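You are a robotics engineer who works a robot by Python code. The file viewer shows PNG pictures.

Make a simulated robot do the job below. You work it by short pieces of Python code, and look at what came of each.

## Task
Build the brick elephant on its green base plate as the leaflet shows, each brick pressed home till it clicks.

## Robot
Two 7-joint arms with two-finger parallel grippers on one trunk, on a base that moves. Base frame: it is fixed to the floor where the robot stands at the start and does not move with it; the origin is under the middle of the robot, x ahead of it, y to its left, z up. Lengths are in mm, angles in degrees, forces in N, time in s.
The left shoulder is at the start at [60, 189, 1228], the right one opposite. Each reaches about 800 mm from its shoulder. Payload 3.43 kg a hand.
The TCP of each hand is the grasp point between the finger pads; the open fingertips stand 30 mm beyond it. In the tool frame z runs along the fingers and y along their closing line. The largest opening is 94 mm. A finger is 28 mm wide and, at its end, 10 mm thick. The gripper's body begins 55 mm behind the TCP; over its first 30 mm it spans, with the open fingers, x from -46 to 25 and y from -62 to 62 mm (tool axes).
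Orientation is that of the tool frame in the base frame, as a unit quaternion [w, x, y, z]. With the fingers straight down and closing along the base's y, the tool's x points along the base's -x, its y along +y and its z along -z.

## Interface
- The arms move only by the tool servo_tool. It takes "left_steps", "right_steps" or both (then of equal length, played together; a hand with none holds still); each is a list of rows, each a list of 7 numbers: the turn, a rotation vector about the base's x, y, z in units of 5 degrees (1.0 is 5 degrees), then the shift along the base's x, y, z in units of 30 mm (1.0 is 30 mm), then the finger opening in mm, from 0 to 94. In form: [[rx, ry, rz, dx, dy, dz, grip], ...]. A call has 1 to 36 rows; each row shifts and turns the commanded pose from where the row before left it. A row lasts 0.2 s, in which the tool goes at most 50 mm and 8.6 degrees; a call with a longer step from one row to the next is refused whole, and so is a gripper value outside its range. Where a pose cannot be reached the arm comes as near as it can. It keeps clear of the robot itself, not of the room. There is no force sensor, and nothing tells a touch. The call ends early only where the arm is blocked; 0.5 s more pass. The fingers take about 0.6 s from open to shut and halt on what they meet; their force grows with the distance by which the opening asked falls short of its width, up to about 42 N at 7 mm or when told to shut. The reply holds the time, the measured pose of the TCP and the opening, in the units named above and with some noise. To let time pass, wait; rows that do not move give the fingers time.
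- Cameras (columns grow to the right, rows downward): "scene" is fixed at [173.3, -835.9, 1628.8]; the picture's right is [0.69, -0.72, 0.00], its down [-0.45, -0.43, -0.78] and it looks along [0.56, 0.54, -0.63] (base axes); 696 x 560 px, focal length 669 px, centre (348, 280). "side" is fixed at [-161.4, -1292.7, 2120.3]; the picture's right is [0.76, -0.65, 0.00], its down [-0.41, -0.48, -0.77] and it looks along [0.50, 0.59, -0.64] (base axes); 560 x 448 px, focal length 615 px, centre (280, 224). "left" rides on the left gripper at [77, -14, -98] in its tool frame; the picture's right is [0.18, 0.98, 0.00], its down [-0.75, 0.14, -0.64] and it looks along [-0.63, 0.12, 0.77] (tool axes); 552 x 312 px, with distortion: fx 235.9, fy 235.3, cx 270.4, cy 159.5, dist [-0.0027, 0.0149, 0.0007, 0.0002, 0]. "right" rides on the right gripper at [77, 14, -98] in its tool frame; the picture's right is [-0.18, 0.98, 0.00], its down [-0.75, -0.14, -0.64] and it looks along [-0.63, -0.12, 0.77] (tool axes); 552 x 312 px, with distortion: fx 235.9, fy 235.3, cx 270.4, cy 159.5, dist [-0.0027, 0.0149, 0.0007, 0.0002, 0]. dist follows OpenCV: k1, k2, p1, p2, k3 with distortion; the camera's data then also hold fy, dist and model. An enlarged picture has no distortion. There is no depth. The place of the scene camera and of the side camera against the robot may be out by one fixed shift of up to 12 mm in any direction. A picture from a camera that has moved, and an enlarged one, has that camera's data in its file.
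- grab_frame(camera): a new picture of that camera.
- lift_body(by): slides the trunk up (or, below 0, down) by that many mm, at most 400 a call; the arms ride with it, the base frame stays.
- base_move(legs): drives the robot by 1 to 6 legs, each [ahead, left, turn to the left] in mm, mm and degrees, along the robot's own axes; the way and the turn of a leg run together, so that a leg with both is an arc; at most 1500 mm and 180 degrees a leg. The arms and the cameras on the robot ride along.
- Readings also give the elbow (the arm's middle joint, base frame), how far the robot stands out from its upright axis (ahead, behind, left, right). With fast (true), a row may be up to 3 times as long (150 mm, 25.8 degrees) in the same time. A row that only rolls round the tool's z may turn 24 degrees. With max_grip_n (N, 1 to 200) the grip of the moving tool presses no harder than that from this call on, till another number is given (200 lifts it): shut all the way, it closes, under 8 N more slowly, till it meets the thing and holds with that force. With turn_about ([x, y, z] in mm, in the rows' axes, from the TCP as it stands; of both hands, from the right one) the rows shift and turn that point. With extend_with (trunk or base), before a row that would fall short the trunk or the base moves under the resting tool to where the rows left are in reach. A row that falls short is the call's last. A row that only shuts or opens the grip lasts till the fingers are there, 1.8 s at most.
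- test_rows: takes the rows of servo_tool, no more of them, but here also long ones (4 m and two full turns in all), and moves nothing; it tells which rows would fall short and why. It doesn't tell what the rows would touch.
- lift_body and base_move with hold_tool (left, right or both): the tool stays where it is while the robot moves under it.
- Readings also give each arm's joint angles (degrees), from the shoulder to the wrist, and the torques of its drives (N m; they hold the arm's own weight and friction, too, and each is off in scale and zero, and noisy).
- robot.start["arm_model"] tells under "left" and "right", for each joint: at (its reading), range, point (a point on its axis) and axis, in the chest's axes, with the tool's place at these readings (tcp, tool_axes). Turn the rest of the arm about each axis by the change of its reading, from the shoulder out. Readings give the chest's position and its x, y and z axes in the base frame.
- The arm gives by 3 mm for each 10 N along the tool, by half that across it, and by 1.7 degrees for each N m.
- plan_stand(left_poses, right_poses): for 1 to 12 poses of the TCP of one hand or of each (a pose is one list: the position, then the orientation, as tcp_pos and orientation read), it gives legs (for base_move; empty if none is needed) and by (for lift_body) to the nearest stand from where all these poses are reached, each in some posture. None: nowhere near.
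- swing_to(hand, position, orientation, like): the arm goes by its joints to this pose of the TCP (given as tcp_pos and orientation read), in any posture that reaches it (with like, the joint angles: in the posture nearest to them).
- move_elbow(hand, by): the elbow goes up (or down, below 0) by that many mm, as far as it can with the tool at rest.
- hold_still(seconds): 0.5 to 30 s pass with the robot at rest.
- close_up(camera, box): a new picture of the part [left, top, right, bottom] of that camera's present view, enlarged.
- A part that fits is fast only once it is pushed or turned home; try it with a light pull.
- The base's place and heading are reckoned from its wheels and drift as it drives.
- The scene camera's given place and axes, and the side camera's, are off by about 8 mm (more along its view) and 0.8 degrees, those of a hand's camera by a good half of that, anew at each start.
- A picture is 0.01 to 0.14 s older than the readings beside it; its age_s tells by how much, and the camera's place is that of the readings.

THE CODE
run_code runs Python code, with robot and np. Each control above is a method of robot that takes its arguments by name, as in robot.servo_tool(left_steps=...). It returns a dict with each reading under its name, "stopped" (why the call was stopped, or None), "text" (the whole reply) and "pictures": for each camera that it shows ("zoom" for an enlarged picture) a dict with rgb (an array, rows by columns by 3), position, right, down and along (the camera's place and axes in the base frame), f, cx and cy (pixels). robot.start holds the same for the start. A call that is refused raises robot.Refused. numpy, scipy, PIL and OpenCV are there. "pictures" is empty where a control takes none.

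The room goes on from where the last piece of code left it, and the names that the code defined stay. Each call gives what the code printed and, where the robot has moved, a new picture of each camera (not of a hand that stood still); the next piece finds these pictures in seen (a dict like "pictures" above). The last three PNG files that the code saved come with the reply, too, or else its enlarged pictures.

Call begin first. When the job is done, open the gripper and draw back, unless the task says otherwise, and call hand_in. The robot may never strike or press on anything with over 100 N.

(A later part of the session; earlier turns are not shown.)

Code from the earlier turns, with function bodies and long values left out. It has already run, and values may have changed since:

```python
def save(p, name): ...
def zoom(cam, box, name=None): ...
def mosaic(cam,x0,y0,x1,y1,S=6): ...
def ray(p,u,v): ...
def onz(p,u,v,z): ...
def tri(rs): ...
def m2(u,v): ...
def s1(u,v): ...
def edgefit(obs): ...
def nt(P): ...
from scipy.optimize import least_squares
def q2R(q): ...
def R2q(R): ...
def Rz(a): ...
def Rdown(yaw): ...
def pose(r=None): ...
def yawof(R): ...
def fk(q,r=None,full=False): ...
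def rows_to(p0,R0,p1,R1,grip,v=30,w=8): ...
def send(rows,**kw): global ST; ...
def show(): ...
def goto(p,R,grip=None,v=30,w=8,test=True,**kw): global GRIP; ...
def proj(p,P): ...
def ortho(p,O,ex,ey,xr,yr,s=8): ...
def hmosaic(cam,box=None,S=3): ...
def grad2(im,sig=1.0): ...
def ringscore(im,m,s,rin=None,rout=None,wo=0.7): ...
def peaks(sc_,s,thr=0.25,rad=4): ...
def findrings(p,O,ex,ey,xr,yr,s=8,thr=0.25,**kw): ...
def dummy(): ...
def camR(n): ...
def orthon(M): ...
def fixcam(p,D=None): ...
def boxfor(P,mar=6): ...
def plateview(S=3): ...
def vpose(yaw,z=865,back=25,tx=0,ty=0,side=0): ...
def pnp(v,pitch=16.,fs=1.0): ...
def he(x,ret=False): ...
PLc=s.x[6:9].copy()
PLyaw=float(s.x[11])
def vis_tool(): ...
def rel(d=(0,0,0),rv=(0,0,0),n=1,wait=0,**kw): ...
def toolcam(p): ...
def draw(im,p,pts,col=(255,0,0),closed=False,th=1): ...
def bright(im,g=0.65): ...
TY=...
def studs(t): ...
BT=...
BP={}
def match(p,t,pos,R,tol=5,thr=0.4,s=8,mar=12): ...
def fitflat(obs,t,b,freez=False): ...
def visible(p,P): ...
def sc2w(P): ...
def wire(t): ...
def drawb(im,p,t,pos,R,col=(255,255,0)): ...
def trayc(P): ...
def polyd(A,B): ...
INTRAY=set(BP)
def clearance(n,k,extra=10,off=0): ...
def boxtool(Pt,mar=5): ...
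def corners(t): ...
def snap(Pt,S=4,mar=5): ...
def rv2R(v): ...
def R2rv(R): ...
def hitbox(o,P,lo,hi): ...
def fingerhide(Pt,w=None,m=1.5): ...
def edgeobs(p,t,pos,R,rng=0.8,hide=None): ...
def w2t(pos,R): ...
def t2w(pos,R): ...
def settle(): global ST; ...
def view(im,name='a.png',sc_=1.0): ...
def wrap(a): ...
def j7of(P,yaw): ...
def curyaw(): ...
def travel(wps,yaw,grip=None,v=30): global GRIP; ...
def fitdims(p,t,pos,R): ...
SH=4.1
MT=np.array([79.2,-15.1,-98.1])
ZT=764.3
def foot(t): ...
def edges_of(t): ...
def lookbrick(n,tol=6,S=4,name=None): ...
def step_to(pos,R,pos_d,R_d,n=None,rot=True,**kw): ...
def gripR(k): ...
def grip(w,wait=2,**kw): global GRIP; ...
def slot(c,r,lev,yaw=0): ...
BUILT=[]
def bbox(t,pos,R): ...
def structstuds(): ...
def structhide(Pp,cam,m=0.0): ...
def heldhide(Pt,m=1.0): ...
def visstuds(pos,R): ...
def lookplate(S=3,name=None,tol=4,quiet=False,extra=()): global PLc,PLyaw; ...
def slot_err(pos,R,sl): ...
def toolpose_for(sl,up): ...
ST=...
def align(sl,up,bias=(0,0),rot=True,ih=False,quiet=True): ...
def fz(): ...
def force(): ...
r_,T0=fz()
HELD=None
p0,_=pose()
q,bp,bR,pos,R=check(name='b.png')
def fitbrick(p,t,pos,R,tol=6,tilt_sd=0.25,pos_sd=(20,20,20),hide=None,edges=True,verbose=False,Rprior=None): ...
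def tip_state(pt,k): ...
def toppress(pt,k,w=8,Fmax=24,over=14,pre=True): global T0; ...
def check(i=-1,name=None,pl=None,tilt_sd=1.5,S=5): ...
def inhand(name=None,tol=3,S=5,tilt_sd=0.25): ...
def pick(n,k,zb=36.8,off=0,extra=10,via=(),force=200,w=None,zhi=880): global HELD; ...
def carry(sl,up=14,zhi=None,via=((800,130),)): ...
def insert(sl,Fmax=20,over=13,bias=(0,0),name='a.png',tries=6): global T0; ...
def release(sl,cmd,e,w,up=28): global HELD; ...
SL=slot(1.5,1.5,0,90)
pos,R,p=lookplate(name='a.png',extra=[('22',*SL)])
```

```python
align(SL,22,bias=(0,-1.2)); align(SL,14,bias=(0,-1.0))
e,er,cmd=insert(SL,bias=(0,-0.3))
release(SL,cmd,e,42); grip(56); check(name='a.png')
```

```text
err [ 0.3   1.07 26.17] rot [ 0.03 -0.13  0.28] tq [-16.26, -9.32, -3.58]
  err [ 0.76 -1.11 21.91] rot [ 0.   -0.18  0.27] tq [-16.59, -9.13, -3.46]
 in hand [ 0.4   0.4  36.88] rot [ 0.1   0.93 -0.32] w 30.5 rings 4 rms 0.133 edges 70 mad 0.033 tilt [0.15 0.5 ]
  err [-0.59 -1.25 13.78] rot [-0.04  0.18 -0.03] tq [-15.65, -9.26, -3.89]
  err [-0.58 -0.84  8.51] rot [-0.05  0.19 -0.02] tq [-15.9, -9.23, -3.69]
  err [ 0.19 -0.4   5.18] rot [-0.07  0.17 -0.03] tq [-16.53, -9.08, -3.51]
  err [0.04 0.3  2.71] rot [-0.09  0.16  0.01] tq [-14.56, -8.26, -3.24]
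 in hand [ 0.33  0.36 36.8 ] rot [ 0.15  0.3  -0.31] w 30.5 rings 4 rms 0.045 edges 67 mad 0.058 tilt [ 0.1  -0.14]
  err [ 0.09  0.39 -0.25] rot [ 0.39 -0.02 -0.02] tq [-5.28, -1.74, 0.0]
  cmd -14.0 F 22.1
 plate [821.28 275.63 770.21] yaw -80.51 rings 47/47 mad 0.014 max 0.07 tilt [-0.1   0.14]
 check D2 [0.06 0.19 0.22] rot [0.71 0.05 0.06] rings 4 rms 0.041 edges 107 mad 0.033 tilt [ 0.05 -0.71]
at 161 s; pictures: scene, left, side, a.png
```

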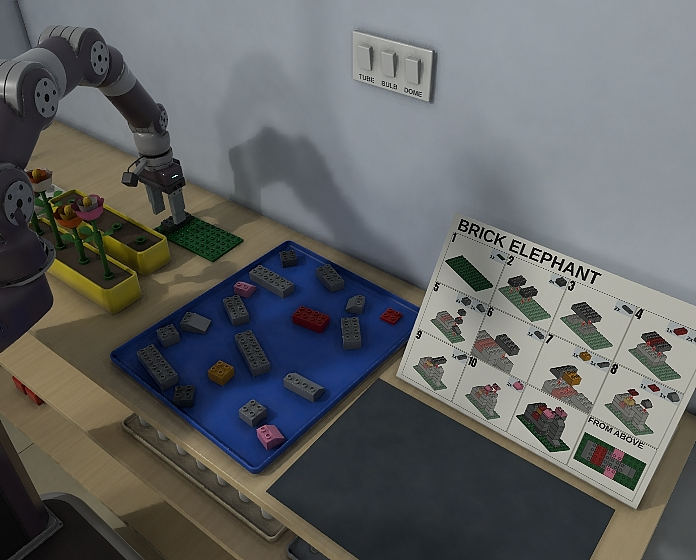

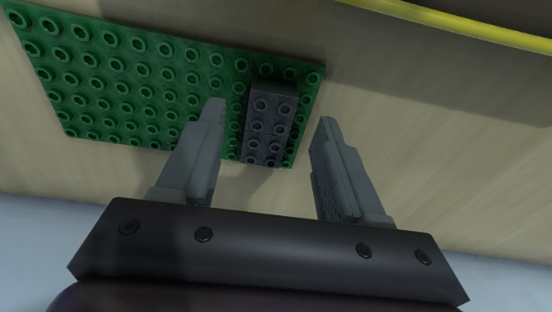

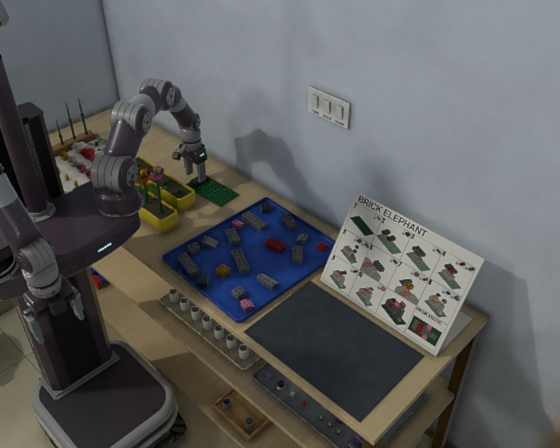

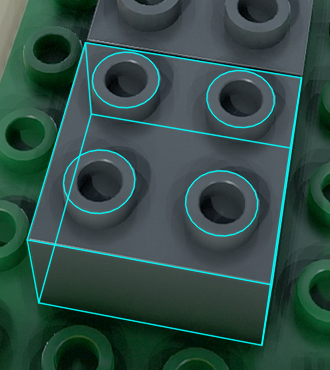

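```python
toppress(SL[0]+[0,0,23.3],1); grip(56); check()
def inhand(name=None,tol=3,S=5,tilt_sd=0.08):
    t=BT[HELD['n']]; p=snap(HELD['pos']+corners(t)@HELD['R'].T,S,mar=5)
    pos,R,info=fitbrick(p,t,HELD['pos'],HELD['R'],tol=tol,tilt_sd=tilt_sd,pos_sd=(3,3,1.5),Rprior=HELD['R0'])
    print(' in hand',pos,'rot',R2rv(R@gripR(HELD['k']).T),'w',ST['left_gripper_width'],info)
    HELD.update(pos=pos,R=R)
    if name:
        im=bright(p['rgb']); drawb(im,p,t,pos,R); view(im,name)
    return p
def align(sl,up,bias=(0,0),rot=True,ih=False,quiet=True):
    if ih: inhand()
    pos,R,p=lookplate(quiet=quiet)
    e,er=slot_err(pos,R,sl); cb=R.T@np.array([-0.25,0,0]); e=e-cb
    print('  err',e,'rot',er)
    if up is None: return e,er
    sp=pos+R@(sl[0]+cb+[bias[0],bias[1],up]); sR=R@sl[1]
    step_to(sp,sR,HELD['pos'],HELD['R'],rot=rot)
    return e,er
print(clearance('D1',1),clearance('D1',0))
pick('D1',1,via=[(830,150)])
SL=slot(5.5,3.5,0,90+90); carry(SL,up=14,via=[(830,150)]); show()
e,er,cmd=insert(SL)
release(SL,cmd,e,40); toppress(SL[0]+[0,0,23.3],1); grip(56); check(name='a.png')
```

```text
tip [0.65 0.61 3.08] [-0.12 -0.03  0.2 ]
  pressed: cmd -16.4 F 26.4 tip [ 0.88  0.6  -0.31] [0.15 0.04 0.22]
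 plate [822.25 274.59 771.23] yaw -80.47 rings 51/51 mad 0.015 max 0.11 tilt [-0.05 -0.  ]
 check D2 [0.08 0.13 0.33] rot [ 0.56 -0.03  0.05] rings 4 rms 0.049 edges 103 mad 0.041 tilt [-0.03 -0.56]
(7.3, 'rim') (3.1, 'rim')
D1 tool [-2.28 -2.94 68.03] world [899.19  53.07 764.37] yaw -30.56 rings 4 rms 0.030 edges 112 mad 0.080 tilt [ 0.14 -0.03]
D1 tool [ 0.64  0.27 58.17] world [898.45  54.29 763.03] yaw -30.56 rings 4 rms 0.128 edges 112 mad 0.047 tilt [ 0.06 -0.05]
D1 tool [ 0.21  0.68 36.25] world [899.41  53.86 764.25] yaw -30.75 rings 4 rms 0.079 edges 80 mad 0.075 tilt [ 0.07 -0.04]
 in hand [ 0.33  0.29 35.94] rot [ 0.29 -0.01 -0.79] w 30.1 rings 4 rms 0.090 edges 70 mad 0.046 tilt [-0.06 -0.03]
t 185.4 tcp [839.3 276.8 815.7] yaw -171.62 z-axis [-0.0036, -0.0063, -1.0] w 30.1 q [109.3, 57.8, 24.0, 60.0, 0.4, 38.3, 163.0] chest z 1140.4
 in hand [ 0.28  0.35 35.85] rot [ 0.25  0.08 -0.75] w 30.1 rings 4 rms 0.052 edges 67 mad 0.090 tilt [-0.16  0.  ]
  err [ 1.1   1.6  13.74] rot [ 0.04 -0.11 -0.26]
  err [0.51 1.12 8.42] rot [ 0.04 -0.13  0.24]
  err [ 0.55 -0.44  6.36] rot [-0.32  0.25  0.26]
  err [-0.08  0.02  2.73] rot [-0.33  0.29  0.25]
 in hand [ 0.29  0.34 35.77] rot [ 0.23  0.06 -0.78] w 30.1 rings 4 rms 0.068 edges 67 mad 0.092 tilt [-0.14  0.02]
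  err [-0.12  0.03 -0.2 ] rot [-0.19  0.21  0.25]
  cmd -14.0 F 26.1
  tip [0.47 0.4  3.51] [0.07 0.14 0.08]
  pressed: cmd -13.5 F 25.2 tip [ 0.72  0.49 -0.22] [0.27 0.08 0.08]
 plate [821.62 276.   770.84] yaw -80.56 rings 52/52 mad 0.016 max 0.09 tilt [-0.04  0.08]
 check D1 [0.04 0.12 0.17] rot [ 0.31 -0.04  0.08] rings 4 rms 0.030 edges 112 mad 0.048 tilt [-0.31  0.04]
at 206 s; pictures: scene, left, side, a.png
```

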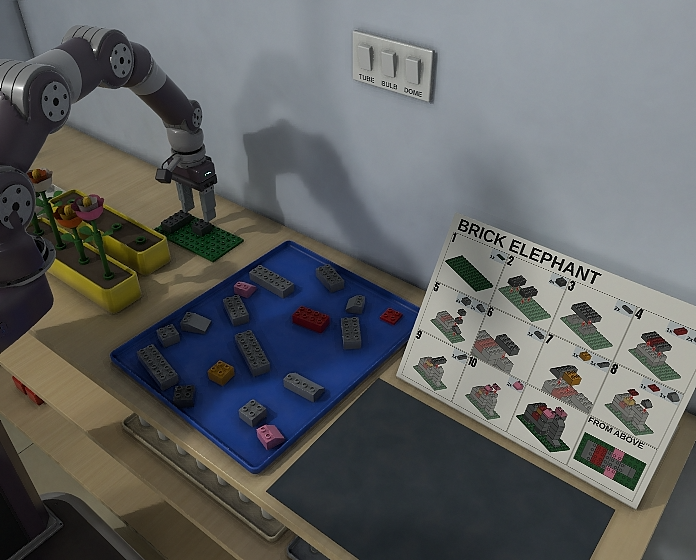

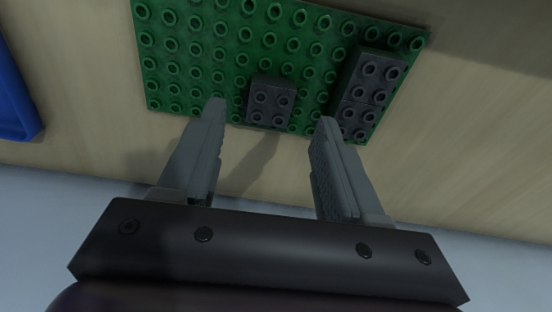

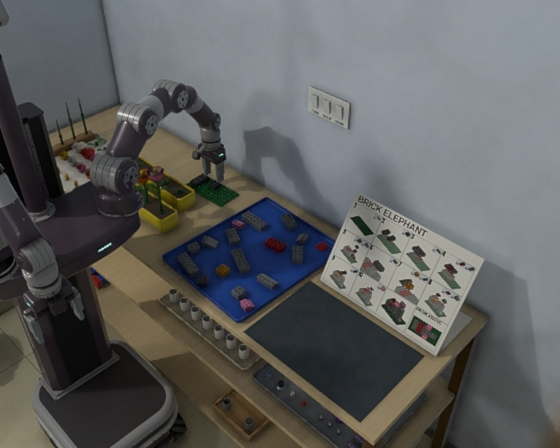

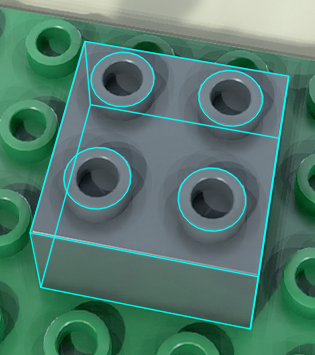

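```python
for k in range(4):
    print(k,[(off,clearance('D3',k,extra=8,off=off)) for off in(-16,-12,-8,0,8,12,16)])
for k in (0,): print('C',[(off,clearance('C',k,extra=8,off=off)) for off in(-8,0,8)]); print('B',clearance('B',0))
travel([[830,150,890],[600,-120,890]],-40,grip=60); goto([530,-112,850],Rdown(-40)); rel(wait=1); show()
pos,R,p=lookbrick('D3'); 
p=toolcam(hmosaic('left',[170,20,380,200],3)); view(bright(p['rgb']))
```

```text
0 [(-16, (-19.3, 'rim')), (-12, (-16.4, 'rim')), (-8, (-13.6, 'rim')), (0, (-8.0, 'rim')), (8, (-2.4, 'rim')), (12, (0.4, 'rim')), (16, (3.3, 'rim'))]
1 [(-16, (-19.3, 'rim')), (-12, (-16.4, 'rim')), (-8, (-13.6, 'rim')), (0, (-7.9, 'rim')), (8, (-2.2, 'rim')), (12, (0.6, 'rim')), (16, (1.3, 'C'))]
2 [(-16, (3.3, 'rim')), (-12, (0.4, 'rim')), (-8, (-2.4, 'rim')), (0, (-8.0, 'rim')), (8, (-13.6, 'rim')), (12, (-16.4, 'rim')), (16, (-19.3, 'rim'))]
3 [(-16, (1.3, 'C')), (-12, (0.6, 'rim')), (-8, (-2.2, 'rim')), (0, (-7.9, 'rim')), (8, (-13.6, 'rim')), (12, (-16.4, 'rim')), (16, (-19.3, 'rim'))]
C [(-8, (5.0, 'rim')), (0, (3.5, 'rim')), (8, (2.0, 'rim'))]
B (17.9, 'OR')
t 212.2 tcp [ 531.6 -109.6  853. ] yaw -39.99 z-axis [0.0007, 0.0019, -1.0] w 59.5 q [32.0, 8.0, 57.7, 112.1, -0.9, 2.3, 13.2] chest z 1138.7
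D3 tool [ 1.66 -1.23 89.2 ] world [ 529.6 -109.3  763.8] yaw -40.52 rings 4 rms 0.076 edges 105 mad 0.073 tilt [ 0.   -0.14]
at 212 s; pictures: scene, left, side, a.png
```

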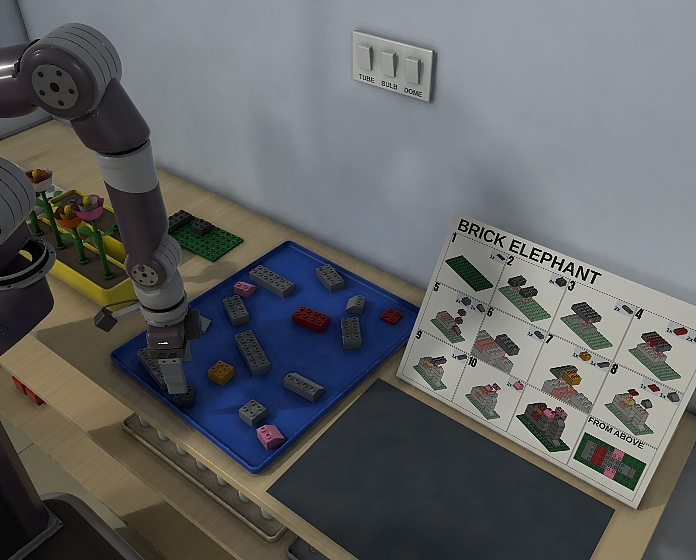

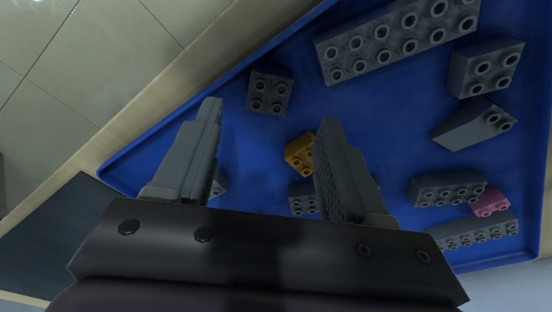

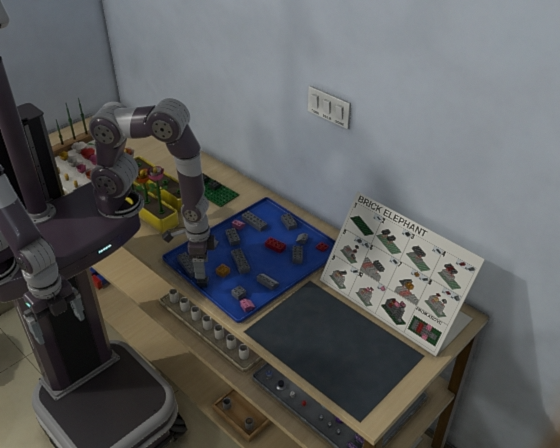

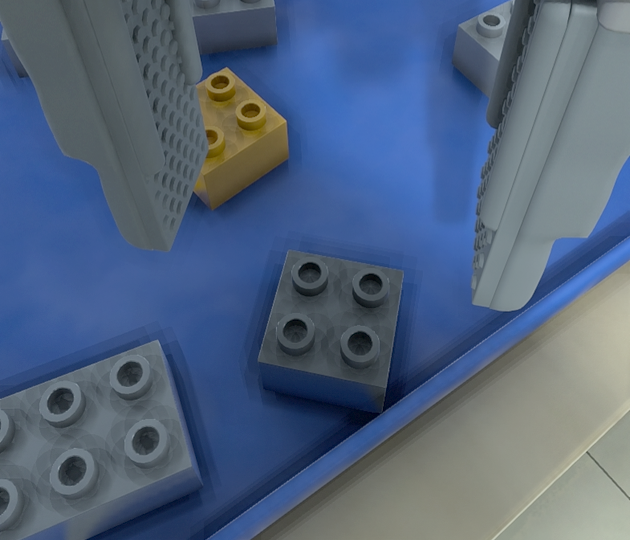

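```python
def putdown(xy,yaw,w,via=(),zhi=None):
    global HELD
    n=HELD['n']; Rt=Rz(yaw)@HELD['R'].T; ty=yawof(Rt); P=np.array([xy[0],xy[1],ZT])-Rt@HELD['pos']
    ty+=360*round(-j7of(P,ty)/360); p0,_=pose(); z=zhi or max(p0[2],P[2]+36)
    travel([[p0[0],p0[1],z]]+[[*v,z] for v in via]+[[P[0],P[1],z]],ty); inhand()
    Rt=Rz(yaw)@HELD['R'].T; P=np.array([xy[0],xy[1],ZT])-Rt@HELD['pos']
    goto(P+[0,0,6],Rt,v=15); settle(); goto(P+[0,0,-0.5],Rt,v=4); rel(wait=1)
    pw,Rw=t2w(HELD['pos'],HELD['R']); BP[n]=np.r_[pw[:2],ZT,yaw]; print(' put',pw)
    grip(w); rel([0,0,36],n=3,wait=1); INTRAY.add(n); HELD=None
def slotk(c,r,lev,toolyaw): return slot(c,r,lev,toolyaw-90*HELD['k'])
pick('D3',0,off=16,extra=8,zb=38,zhi=850)
putdown((580,-162),-62,42)
pick('D3',0,zhi=850); inhand('a.png')
```

```text
D3 tool [16.3   0.14 67.43] world [ 528.39 -110.66  763.62] yaw -40.58 rings 4 rms 0.050 edges 113 mad 0.047 tilt [-0.06 -0.08]
D3 tool [15.53 -0.76 57.94] world [ 528.18 -109.21  764.02] yaw -40.61 rings 4 rms 0.049 edges 112 mad 0.044 tilt [-0.06 -0.09]
D3 tool [16.13  2.02 37.69] world [ 528.12 -109.46  764.27] yaw -40.55 rings 4 rms 0.026 edges 77 mad 0.041 tilt [ 0.02 -0.16]
 in hand [16.18  0.3  37.98] rot [ 0.21 -0.06  0.36] w 30.4 rings 4 rms 0.057 edges 68 mad 0.033 tilt [ 0.04 -0.05]
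 in hand [16.04  0.34 38.25] rot [0.22 0.1  0.41] w 30.4 rings 4 rms 0.108 edges 69 mad 0.056 tilt [0.03 0.12]
 put [ 578.27 -162.9   765.34]
D3 tool [ 0.86  0.81 67.41] world [ 578.62 -162.06  764.39] yaw -61.57 rings 4 rms 0.035 edges 113 mad 0.063 tilt [ 0.01 -0.11]
D3 tool [-1.18 -0.02 57.76] world [ 578.71 -162.29  764.14] yaw -61.61 rings 4 rms 0.026 edges 113 mad 0.049 tilt [-0.02 -0.13]
D3 tool [ 0.27 -0.17 36.42] world [ 577.66 -161.18  763.58] yaw -61.86 rings 4 rms 0.029 edges 113 mad 0.049 tilt [-0.01 -0.19]
 in hand [ 0.23  0.3  36.62] rot [ 0.24 -0.39 -0.96] w 30.5 rings 4 rms 0.042 edges 70 mad 0.054 tilt [ 0.01 -0.14]
 in hand [ 0.03  0.39 36.87] rot [ 0.22 -0.13 -0.86] w 30.5 rings 4 rms 0.122 edges 70 mad 0.057 tilt [0.03 0.12]
at 230 s; pictures: scene, left, side, a.png
```

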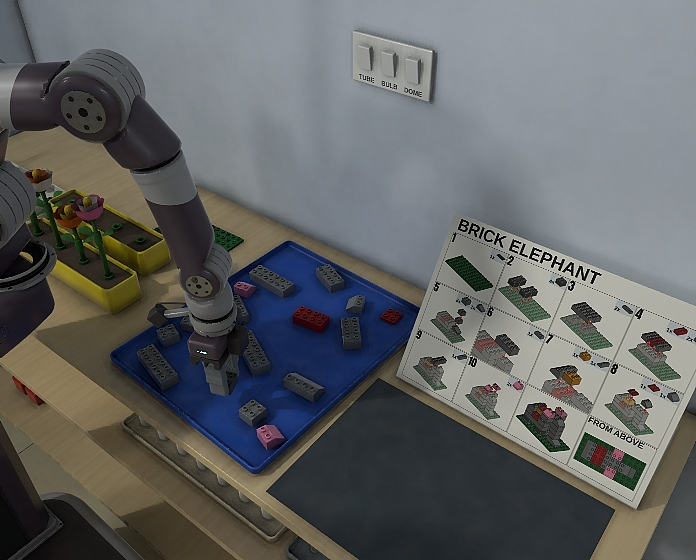

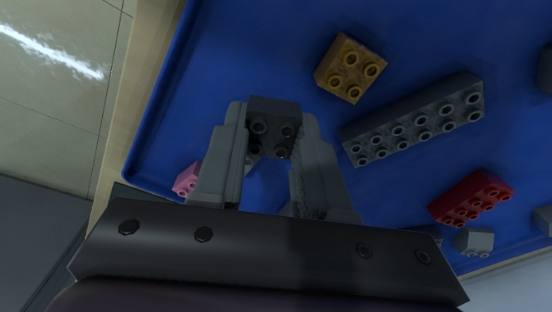

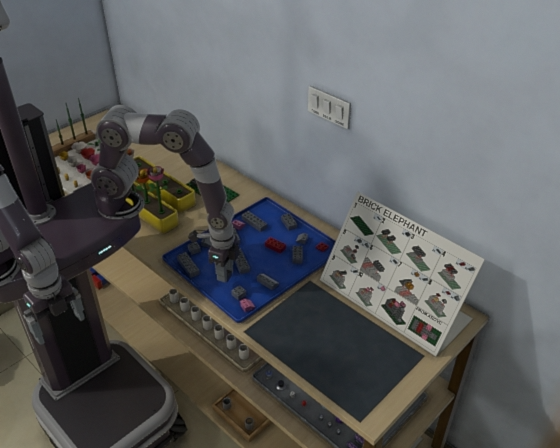

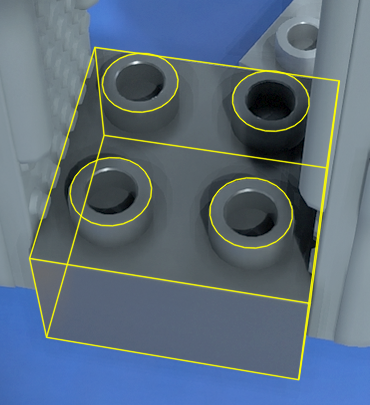

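```python
SL=slotk(5.5,1.5,0,90); carry(SL,up=28)
align(SL,22,bias=(0,-1.2),ih=True); align(SL,14,bias=(0,-1.0))
e,er,cmd=insert(SL,bias=(0,-0.3))
release(SL,cmd,e,40); toppress(SL[0]+[0,0,23.3],1); grip(80); 
p0,_=pose(); goto(p0+Rz(PLyaw)@[-30,0,10],Rdown(PLyaw+90)); rel(wait=1)
pl=lookplate(name='a.png')
for i in range(4): check(i,pl=pl)
```

```text
in hand [ 0.19  0.36 36.67] rot [ 0.24 -0.13 -0.7 ] w 30.4 rings 4 rms 0.100 edges 68 mad 0.078 tilt [0.01 0.12]
  err [-1.   -0.27 28.36] rot [-0.31  0.1  -0.25]
  err [ 0.74 -0.4  22.21] rot [ 0.31 -0.03 -0.23]
 in hand [ 0.17  0.35 36.67] rot [ 0.24 -0.14 -0.7 ] w 30.4 rings 4 rms 0.108 edges 70 mad 0.050 tilt [0.01 0.11]
  err [ 0.02 -0.64 13.48] rot [-0.14 -0.33  0.27]
  err [ 0.35 -0.62  7.82] rot [-0.06  0.37 -0.24]
  err [0.14 0.11 6.31] rot [ 0.18 -0.07  0.27]
  err [0.07 0.04 2.92] rot [ 0.24 -0.01  0.15]
 in hand [ 0.19  0.35 36.61] rot [ 0.25 -0.21 -0.57] w 30.4 rings 4 rms 0.093 edges 69 mad 0.074 tilt [0.01 0.04]
  err [ 0.06  0.07 -0.27] rot [ 0.14 -0.26  0.06]
  cmd -14.0 F 24.2
  tip [-0.69 -0.12  2.54] [-0.08  0.1   0.  ]
  pressed: cmd -14.5 F 24.9 tip [-0.29 -0.39 -0.27] [0.16 0.07 0.01]
 plate [820.6  275.26 771.29] yaw -80.35 rings 53/53 mad 0.019 max 0.08 tilt [0.07 0.05]
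 check D4 [ 0.03  0.89 -0.33] rot [ 1.36 -0.25 -0.32] rings 4 rms 0.105 edges 37 mad 0.032 tilt [-0.25 -1.36]
 check D2 [-0.15  0.46 -0.61] rot [ 0.39  0.02 -0.  ] rings 4 rms 0.039 edges 126 mad 0.040 tilt [ 0.02 -0.39]
 check D1 [-0.22  0.53  0.19] rot [1.25 0.5  0.29] rings 4 rms 0.110 edges 5 mad 0.081 tilt [-1.25 -0.5 ]
 check D3 [-0.03  0.25 -0.15] rot [0.36 0.21 0.17] rings 4 rms 0.019 edges 64 mad 0.029 tilt [ 0.21 -0.36]
at 256 s; pictures: scene, left, side, a.png
```

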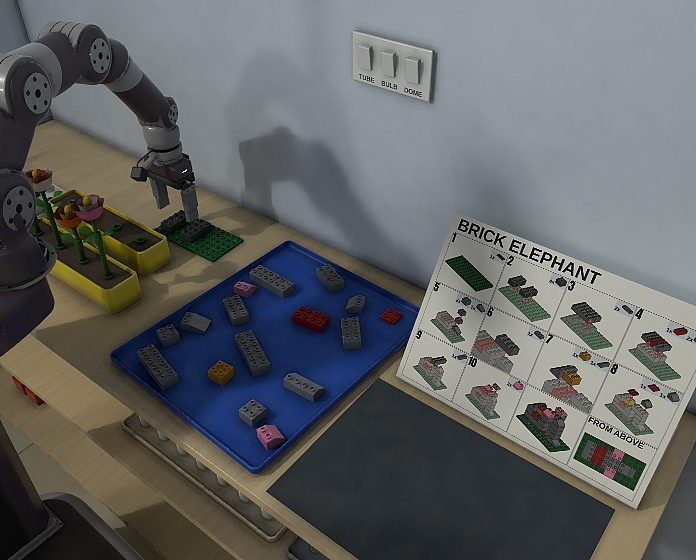

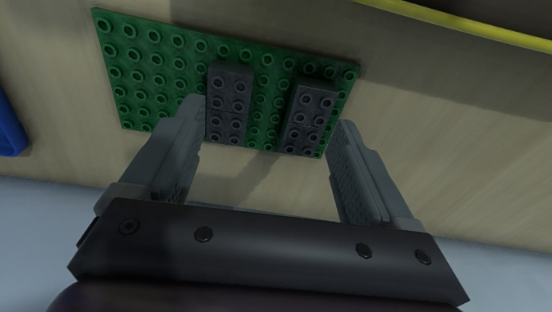

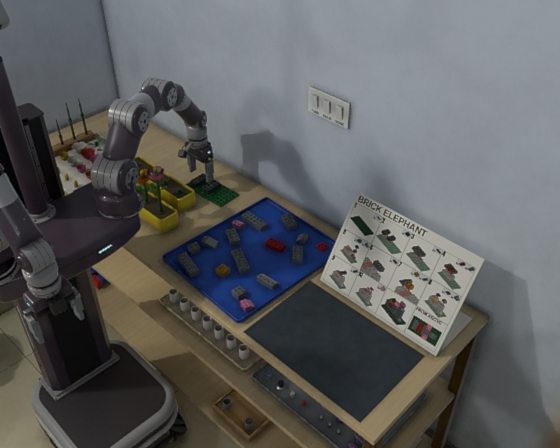

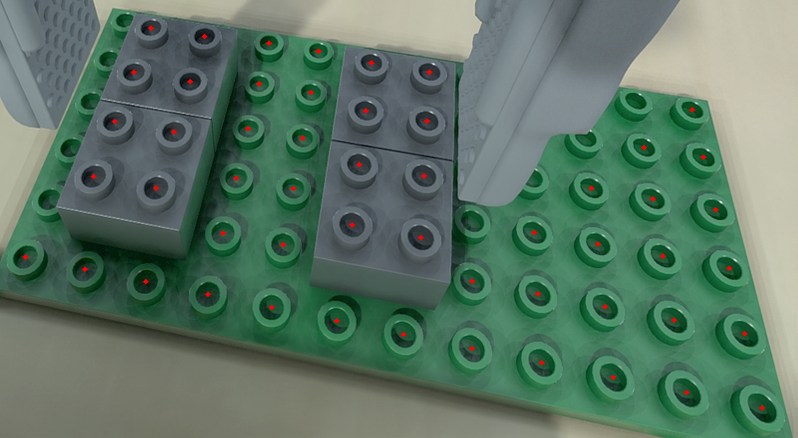

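```python
pick('B',2,via=[(800,130)])
SL=slotk(3.5,3.5,1,180); carry(SL,up=14); show(); inhand('b.png')
pos,R,p=lookplate(name='a.png',extra=[('26',*SL)]); print(slot_err(pos,R,SL))
```

```text
B tool [ 1.89  2.12 68.45] world [ 673.19 -108.92  764.15] yaw -108.36 rings 12 rms 0.018 edges 122 mad 0.037 tilt [-0.05  0.03]
B tool [ 0.17  1.2  58.61] world [ 672.01 -108.01  763.69] yaw -108.27 rings 12 rms 0.036 edges 197 mad 0.058 tilt [0.01 0.05]
B tool [-0.25 -0.52 36.  ] world [ 671.22 -108.84  764.1 ] yaw -108.13 rings 10 rms 0.033 edges 188 mad 0.039 tilt [-0.01  0.14]
 in hand [-0.49  0.34 36.11] rot [ 0.17  0.36 -0.16] w 30.1 rings 10 rms 0.037 edges 115 mad 0.041 tilt [-0.08 -0.  ]
t 271.8 tcp [831.5 308.8 835.7] yaw 99.66 z-axis [-0.0002, 0.0028, -1.0] w 30.1 q [112.9, 51.9, 31.6, 53.2, -0.1, 43.1, 71.2] chest z 1134.4
 in hand [-0.47  0.29 36.11] rot [ 0.29  0.5  -0.27] w 30.1 rings 10 rms 0.078 edges 115 mad 0.066 tilt [ 0.04 -0.14]
 plate [821.39 273.95 770.04] yaw -80.47 rings 12/12 mad 0.019 max 0.07 tilt [-0.14  0.04]
(array([-1.29, -0.61, 14.47]), array([ 0.44, -0.37,  0.39]))
at 272 s; pictures: scene, left, side, b.png, a.png
```

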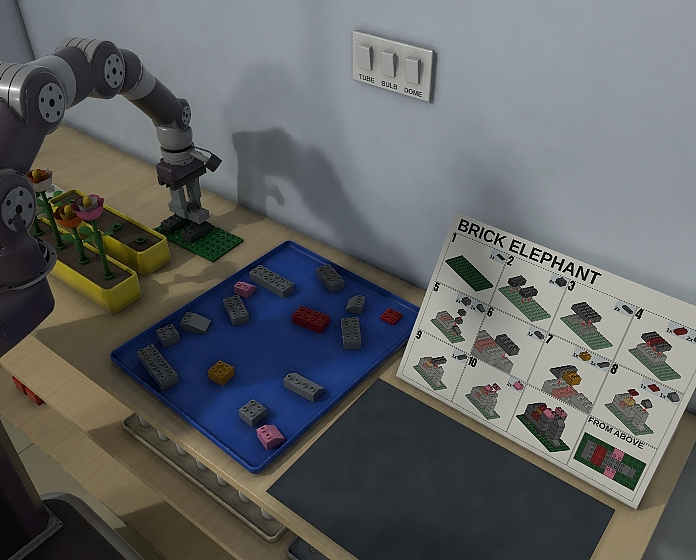

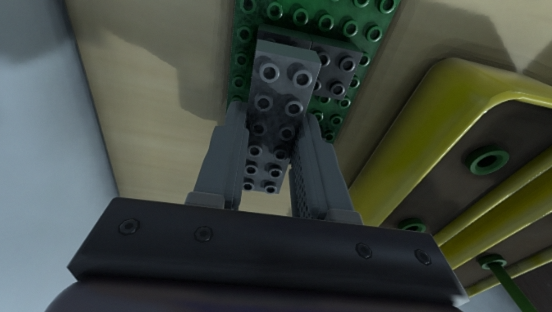

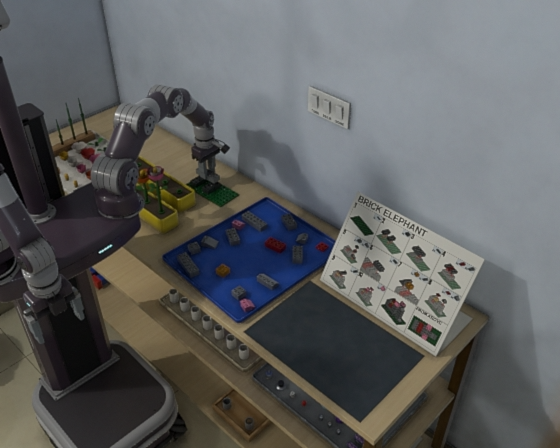

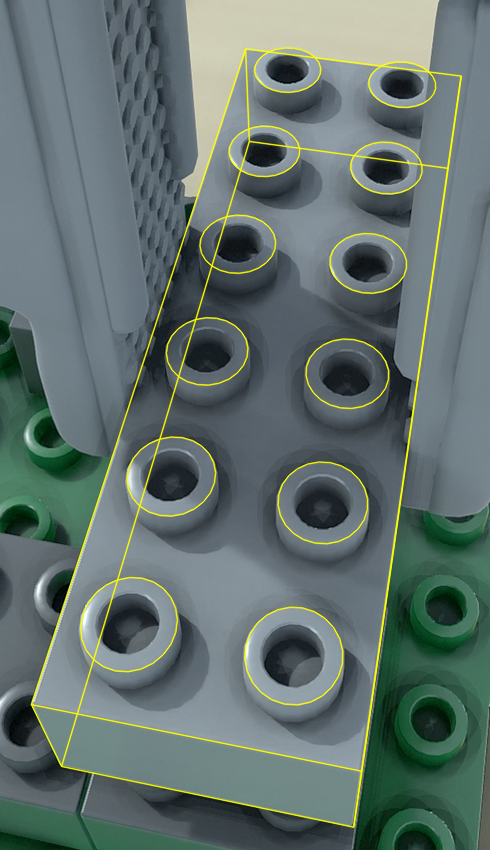

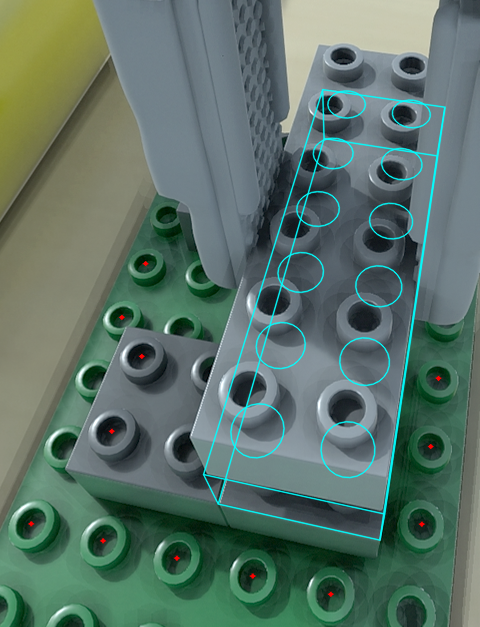

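```python
e,er,cmd=insert(SL,Fmax=30,over=19)
pos,R,p=lookplate(name='a.png',extra=[('26',*SL)])
```

```text
in hand [-0.47  0.29 36.11] rot [ 0.29  0.5  -0.27] w 30.1 rings 10 rms 0.077 edges 115 mad 0.067 tilt [ 0.04 -0.13]
  err [-1.06 -0.61 14.44] rot [ 0.43 -0.39  0.39]
  err [0.13 0.14 8.57] rot [ 0.11 -0.04 -0.11]
  err [ 0.3  -0.13  5.66] rot [-0.24  0.39 -0.11]
  err [0.14 0.15 3.27] rot [-0.12  0.36  0.03]
 in hand [-0.53  0.33 36.11] rot [ 0.22  0.52 -0.29] w 30.1 rings 10 rms 0.061 edges 115 mad 0.043 tilt [-0.03 -0.15]
  err [ 0.02  0.14 -0.23] rot [ 0.23  0.18 -0.02]
  cmd -20.0 F 32.3
 plate [821.03 273.47 770.52] yaw -80.44 rings 14/14 mad 0.009 max 0.06 tilt [-0.04  0.03]
at 279 s; pictures: scene, right, left, side, a.png
```

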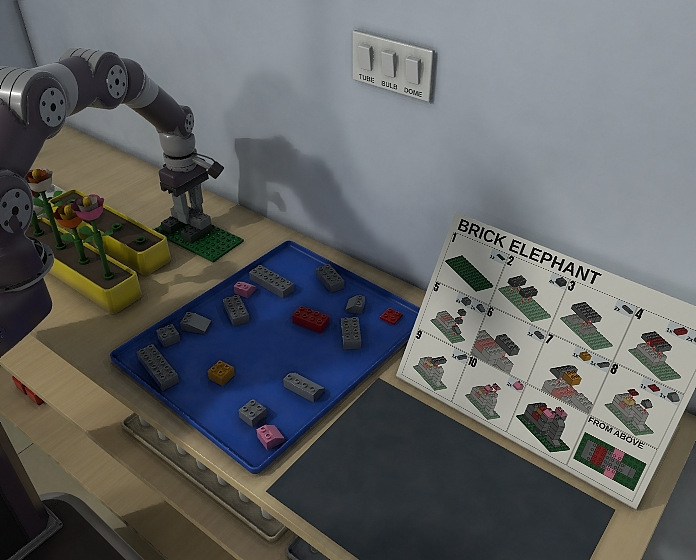

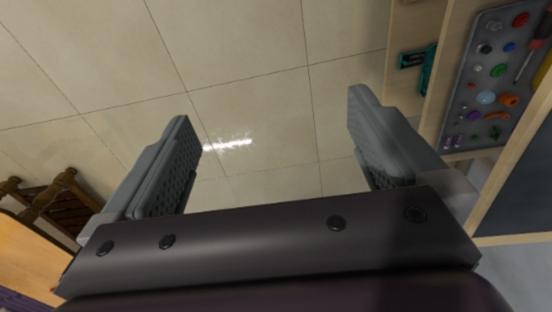

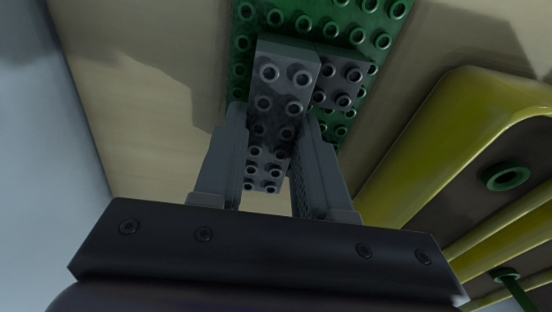

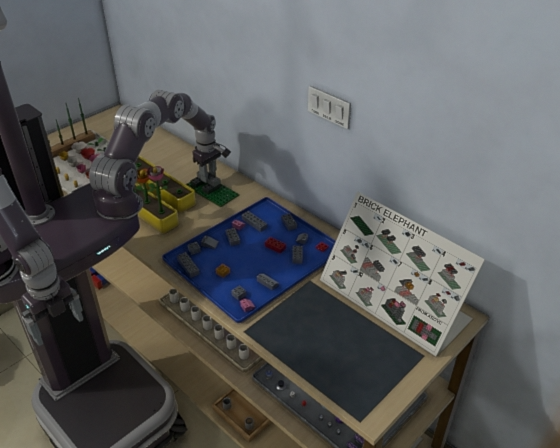

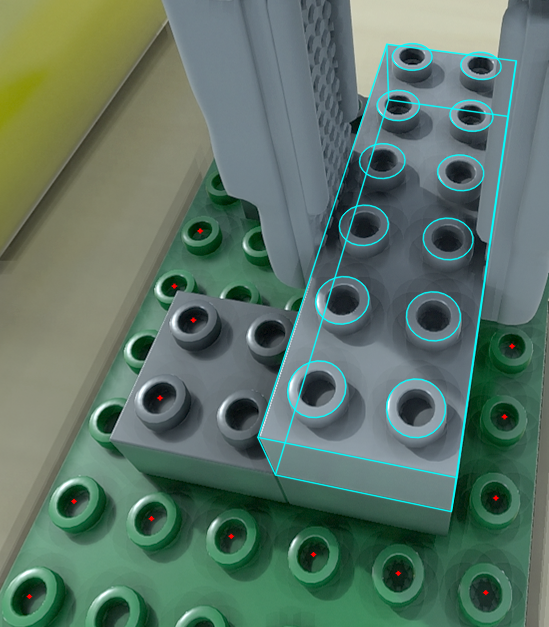

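```python
def report(name=None,S=3):
    """residual of each brick's studs against the whole grid"""
    pos,R,p=lookplate(S=S,name=name); V=visstuds(pos,R); out=[]
    for (n,t,sp,sR) in BUILT:
        Q=sp+studs(t)@sR.T; vis=[i for i,q in enumerate(Q) if len(V) and np.linalg.norm(V-q,axis=1).min()<.1]
        if not vis: continue
        k,uv,xy,scr=match(p,t,pos+R@sp,R@sR,tol=4,thr=0.3); dz=[]
        for kk,u in zip(k,uv):
            if kk in vis:
                P=pos+R@Q[kk]; a=proj(p,P); b=proj(p,P+R[:,2])-a; dz.append((u-a)@b/(b@b))
        if dz: out.append('%s %d: %.2f [%.2f %.2f]'%(n,len(dz),np.median(dz),min(dz),max(dz)))
    print(' heights:','; '.join(out))
release(SL,cmd,e,42); show()
toppress(SL[0]+[32,0,23.3],2); toppress(SL[0]+[-32,0,23.3],2); grip(94)
P=PLc+Rz(PLyaw)@[-32,-30,95]; travel([P],PLyaw+90); rel(wait=1); report('a.png'); check(); show()
for k in (1,3):
    yaw=BP['C'][3]+90*k; yaw+=360*round(-j7of(BP['C'],yaw)/360); print(k,yaw,j7of(BP['C'],yaw))
```

```text
t 282.1 tcp [830.9 308.8 848. ] yaw 99.17 z-axis [-0.0081, 0.0121, -0.9999] w 42.4 q [112.5, 50.0, 32.7, 52.5, -1.0, 44.8, 71.8] chest z 1134.3
  tip [0.11 0.88 3.09] [ 0.02 -0.23 -0.25]
  pressed: cmd -13.9 F 24.6 tip [ 0.7   0.83 -0.29] [ 0.2   0.02 -0.24]
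  tip [-0.59 -0.1   2.53] [-0.22 -0.13  0.2 ]
  pressed: cmd -14.5 F 28.0 tip [-0.63  0.29 -0.43] [0.09 0.03 0.2 ]
 plate [822.   274.99 770.7 ] yaw -80.48 rings 48/48 mad 0.026 max 0.10 tilt [-0.09  0.11]
 heights: D2 4: -0.05 [-0.07 -0.02]; D3 4: -0.01 [-0.04 0.04]; B 12: 0.11 [0.08 0.15]
 plate [822.   275.   770.73] yaw -80.48 rings 48/48 mad 0.024 max 0.09 tilt [-0.1   0.11]
 check B [ 0.06  0.27 -0.31] rot [ 0.15 -0.16 -0.09] rings 12 rms 0.037 edges 155 mad 0.053 tilt [ 0.15 -0.16]
t 300.9 tcp [789.  301.9 864.2] yaw 9.06 z-axis [0.0002, -0.002, -1.0] w 93.7 q [114.7, 38.4, 38.9, 63.9, 0.2, 38.7, -21.4] chest z 1133.7
1 -6.235895773572267 26.819207390326145
3 -186.23589577357228 -153.1807926096739
at 301 s; pictures: scene, right, left, side, a.png
```

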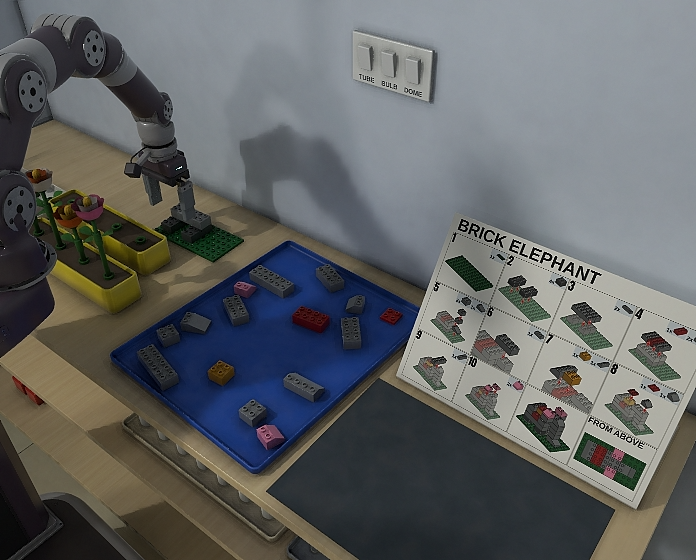

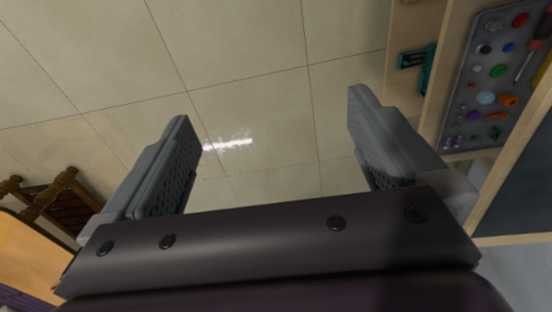

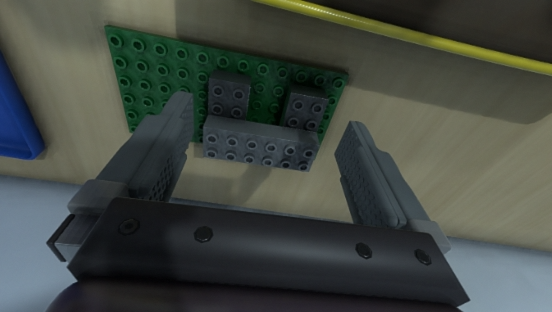

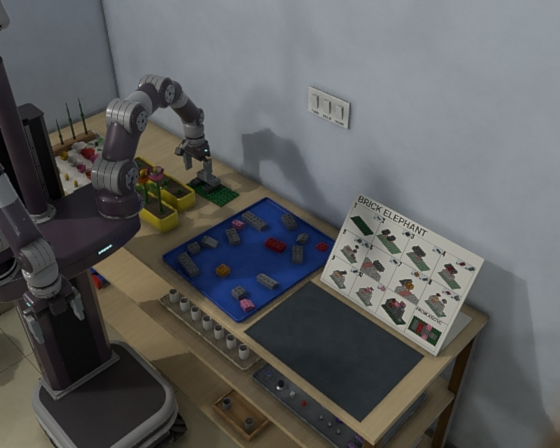

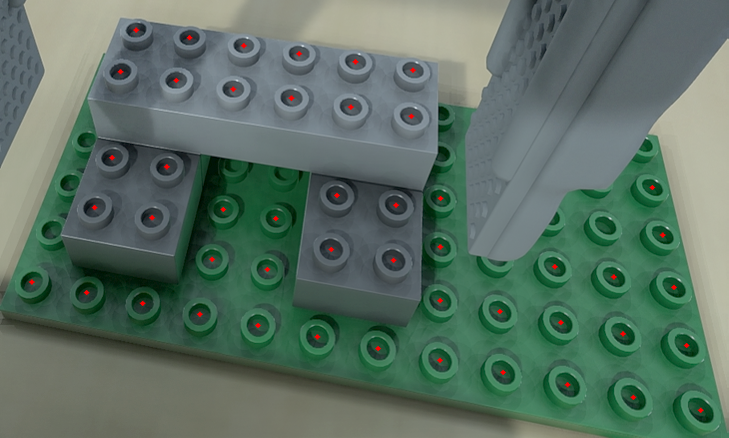

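```python
pick('A',1,zb=49.7,w=94,force=30,via=[(820,150)]); inhand('b.png'); show()
ps=hmosaic('scene',[215,195,330,288],6); save(dict(rgb=bright(ps['rgb'])),'a.png')
```

```text
A tool [-1.34 -0.46 66.97] world [825.63  22.58 764.33] yaw -84.36 rings 12 rms 0.020 edges 211 mad 0.044 tilt [0.3  0.01]
A tool [ 0.26 -0.02 57.93] world [825.98  22.1  763.77] yaw -84.44 rings 12 rms 0.031 edges 190 mad 0.027 tilt [0.17 0.05]
A tool [ 0.28  0.99 49.1 ] world [826.41  22.27 763.7 ] yaw -84.39 rings 12 rms 0.026 edges 169 mad 0.038 tilt [0.18 0.04]
 in hand [ 0.36  0.47 49.57] rot [0.03 0.1  0.51] w 88.6 rings 12 rms 0.046 edges 169 mad 0.040 tilt [0.07 0.22]
 in hand [ 0.41  0.48 49.51] rot [0.05 0.57 0.49] w 88.6 rings 12 rms 0.137 edges 169 mad 0.069 tilt [-0.4  0.2]
t 308.9 tcp [827.2  19.5 848.9] yaw 5.73 z-axis [0.004, 0.0002, -1.0] w 88.6 q [77.8, 35.8, 42.5, 67.9, -0.3, 33.4, 12.6] chest z 1133.2
at 309 s; pictures: scene, left, side, b.png, a.png
```

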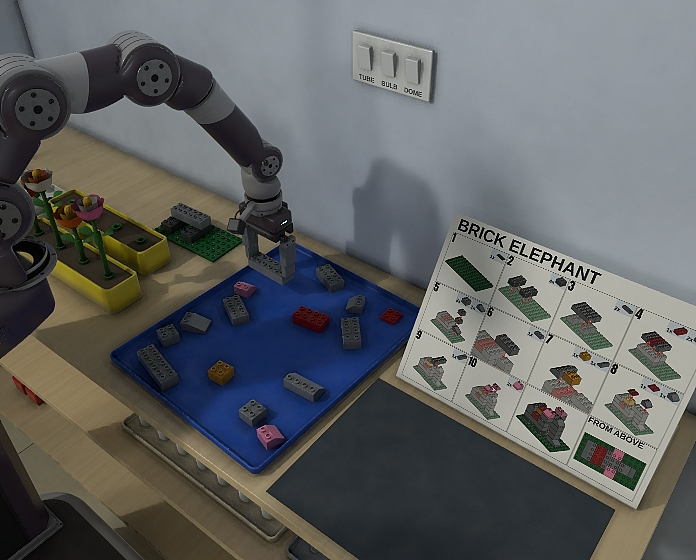

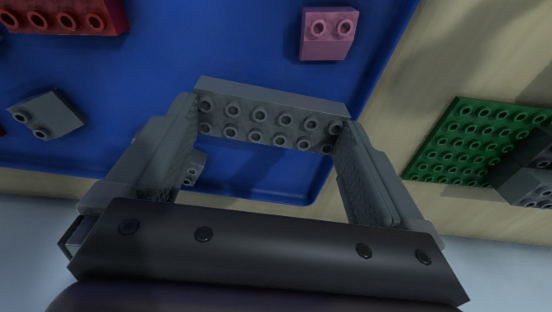

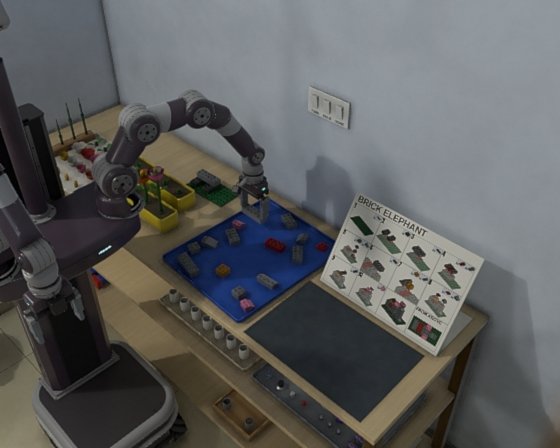

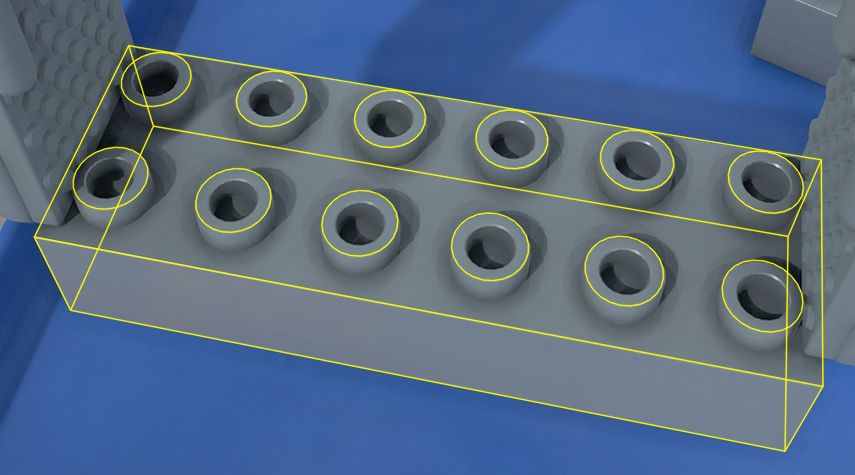

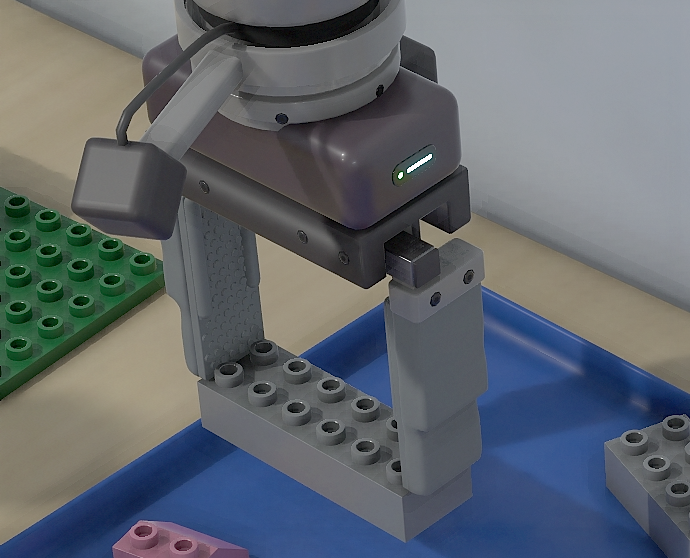

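```python
inhand(tilt_sd=2)
SL=slotk(3.5,1.5,1,90); carry(SL,up=28,via=[(820,150)]); show(); inhand('b.png',tilt_sd=2)
pos,R,p=lookplate(name='a.png',extra=[('26',*SL)]); print(slot_err(pos,R,SL))
```

```text
in hand [ 0.48  0.56 49.57] rot [-0.23  0.96  0.38] w 88.6 rings 12 rms 0.167 edges 169 mad 0.041 tilt [-0.79  0.49]
t 313.4 tcp [799.6 304.3 862.6] yaw 10.33 z-axis [0.0121, -0.0009, -0.9999] w 88.6 q [114.4, 40.6, 36.7, 62.8, 0.7, 39.1, -20.3] chest z 1132.3
 in hand [ 0.46  0.52 49.62] rot [-0.13  0.99  0.44] w 88.6 rings 12 rms 0.163 edges 169 mad 0.039 tilt [-0.82  0.38]
 plate [821.52 274.57 769.84] yaw -80.46 rings 29/29 mad 0.010 max 0.05 tilt [-0.13  0.06]
(array([-1.37, -0.66, 27.96]), array([-0.18, -0.11,  0.34]))
at 313 s; pictures: scene, left, side, b.png, a.png
```

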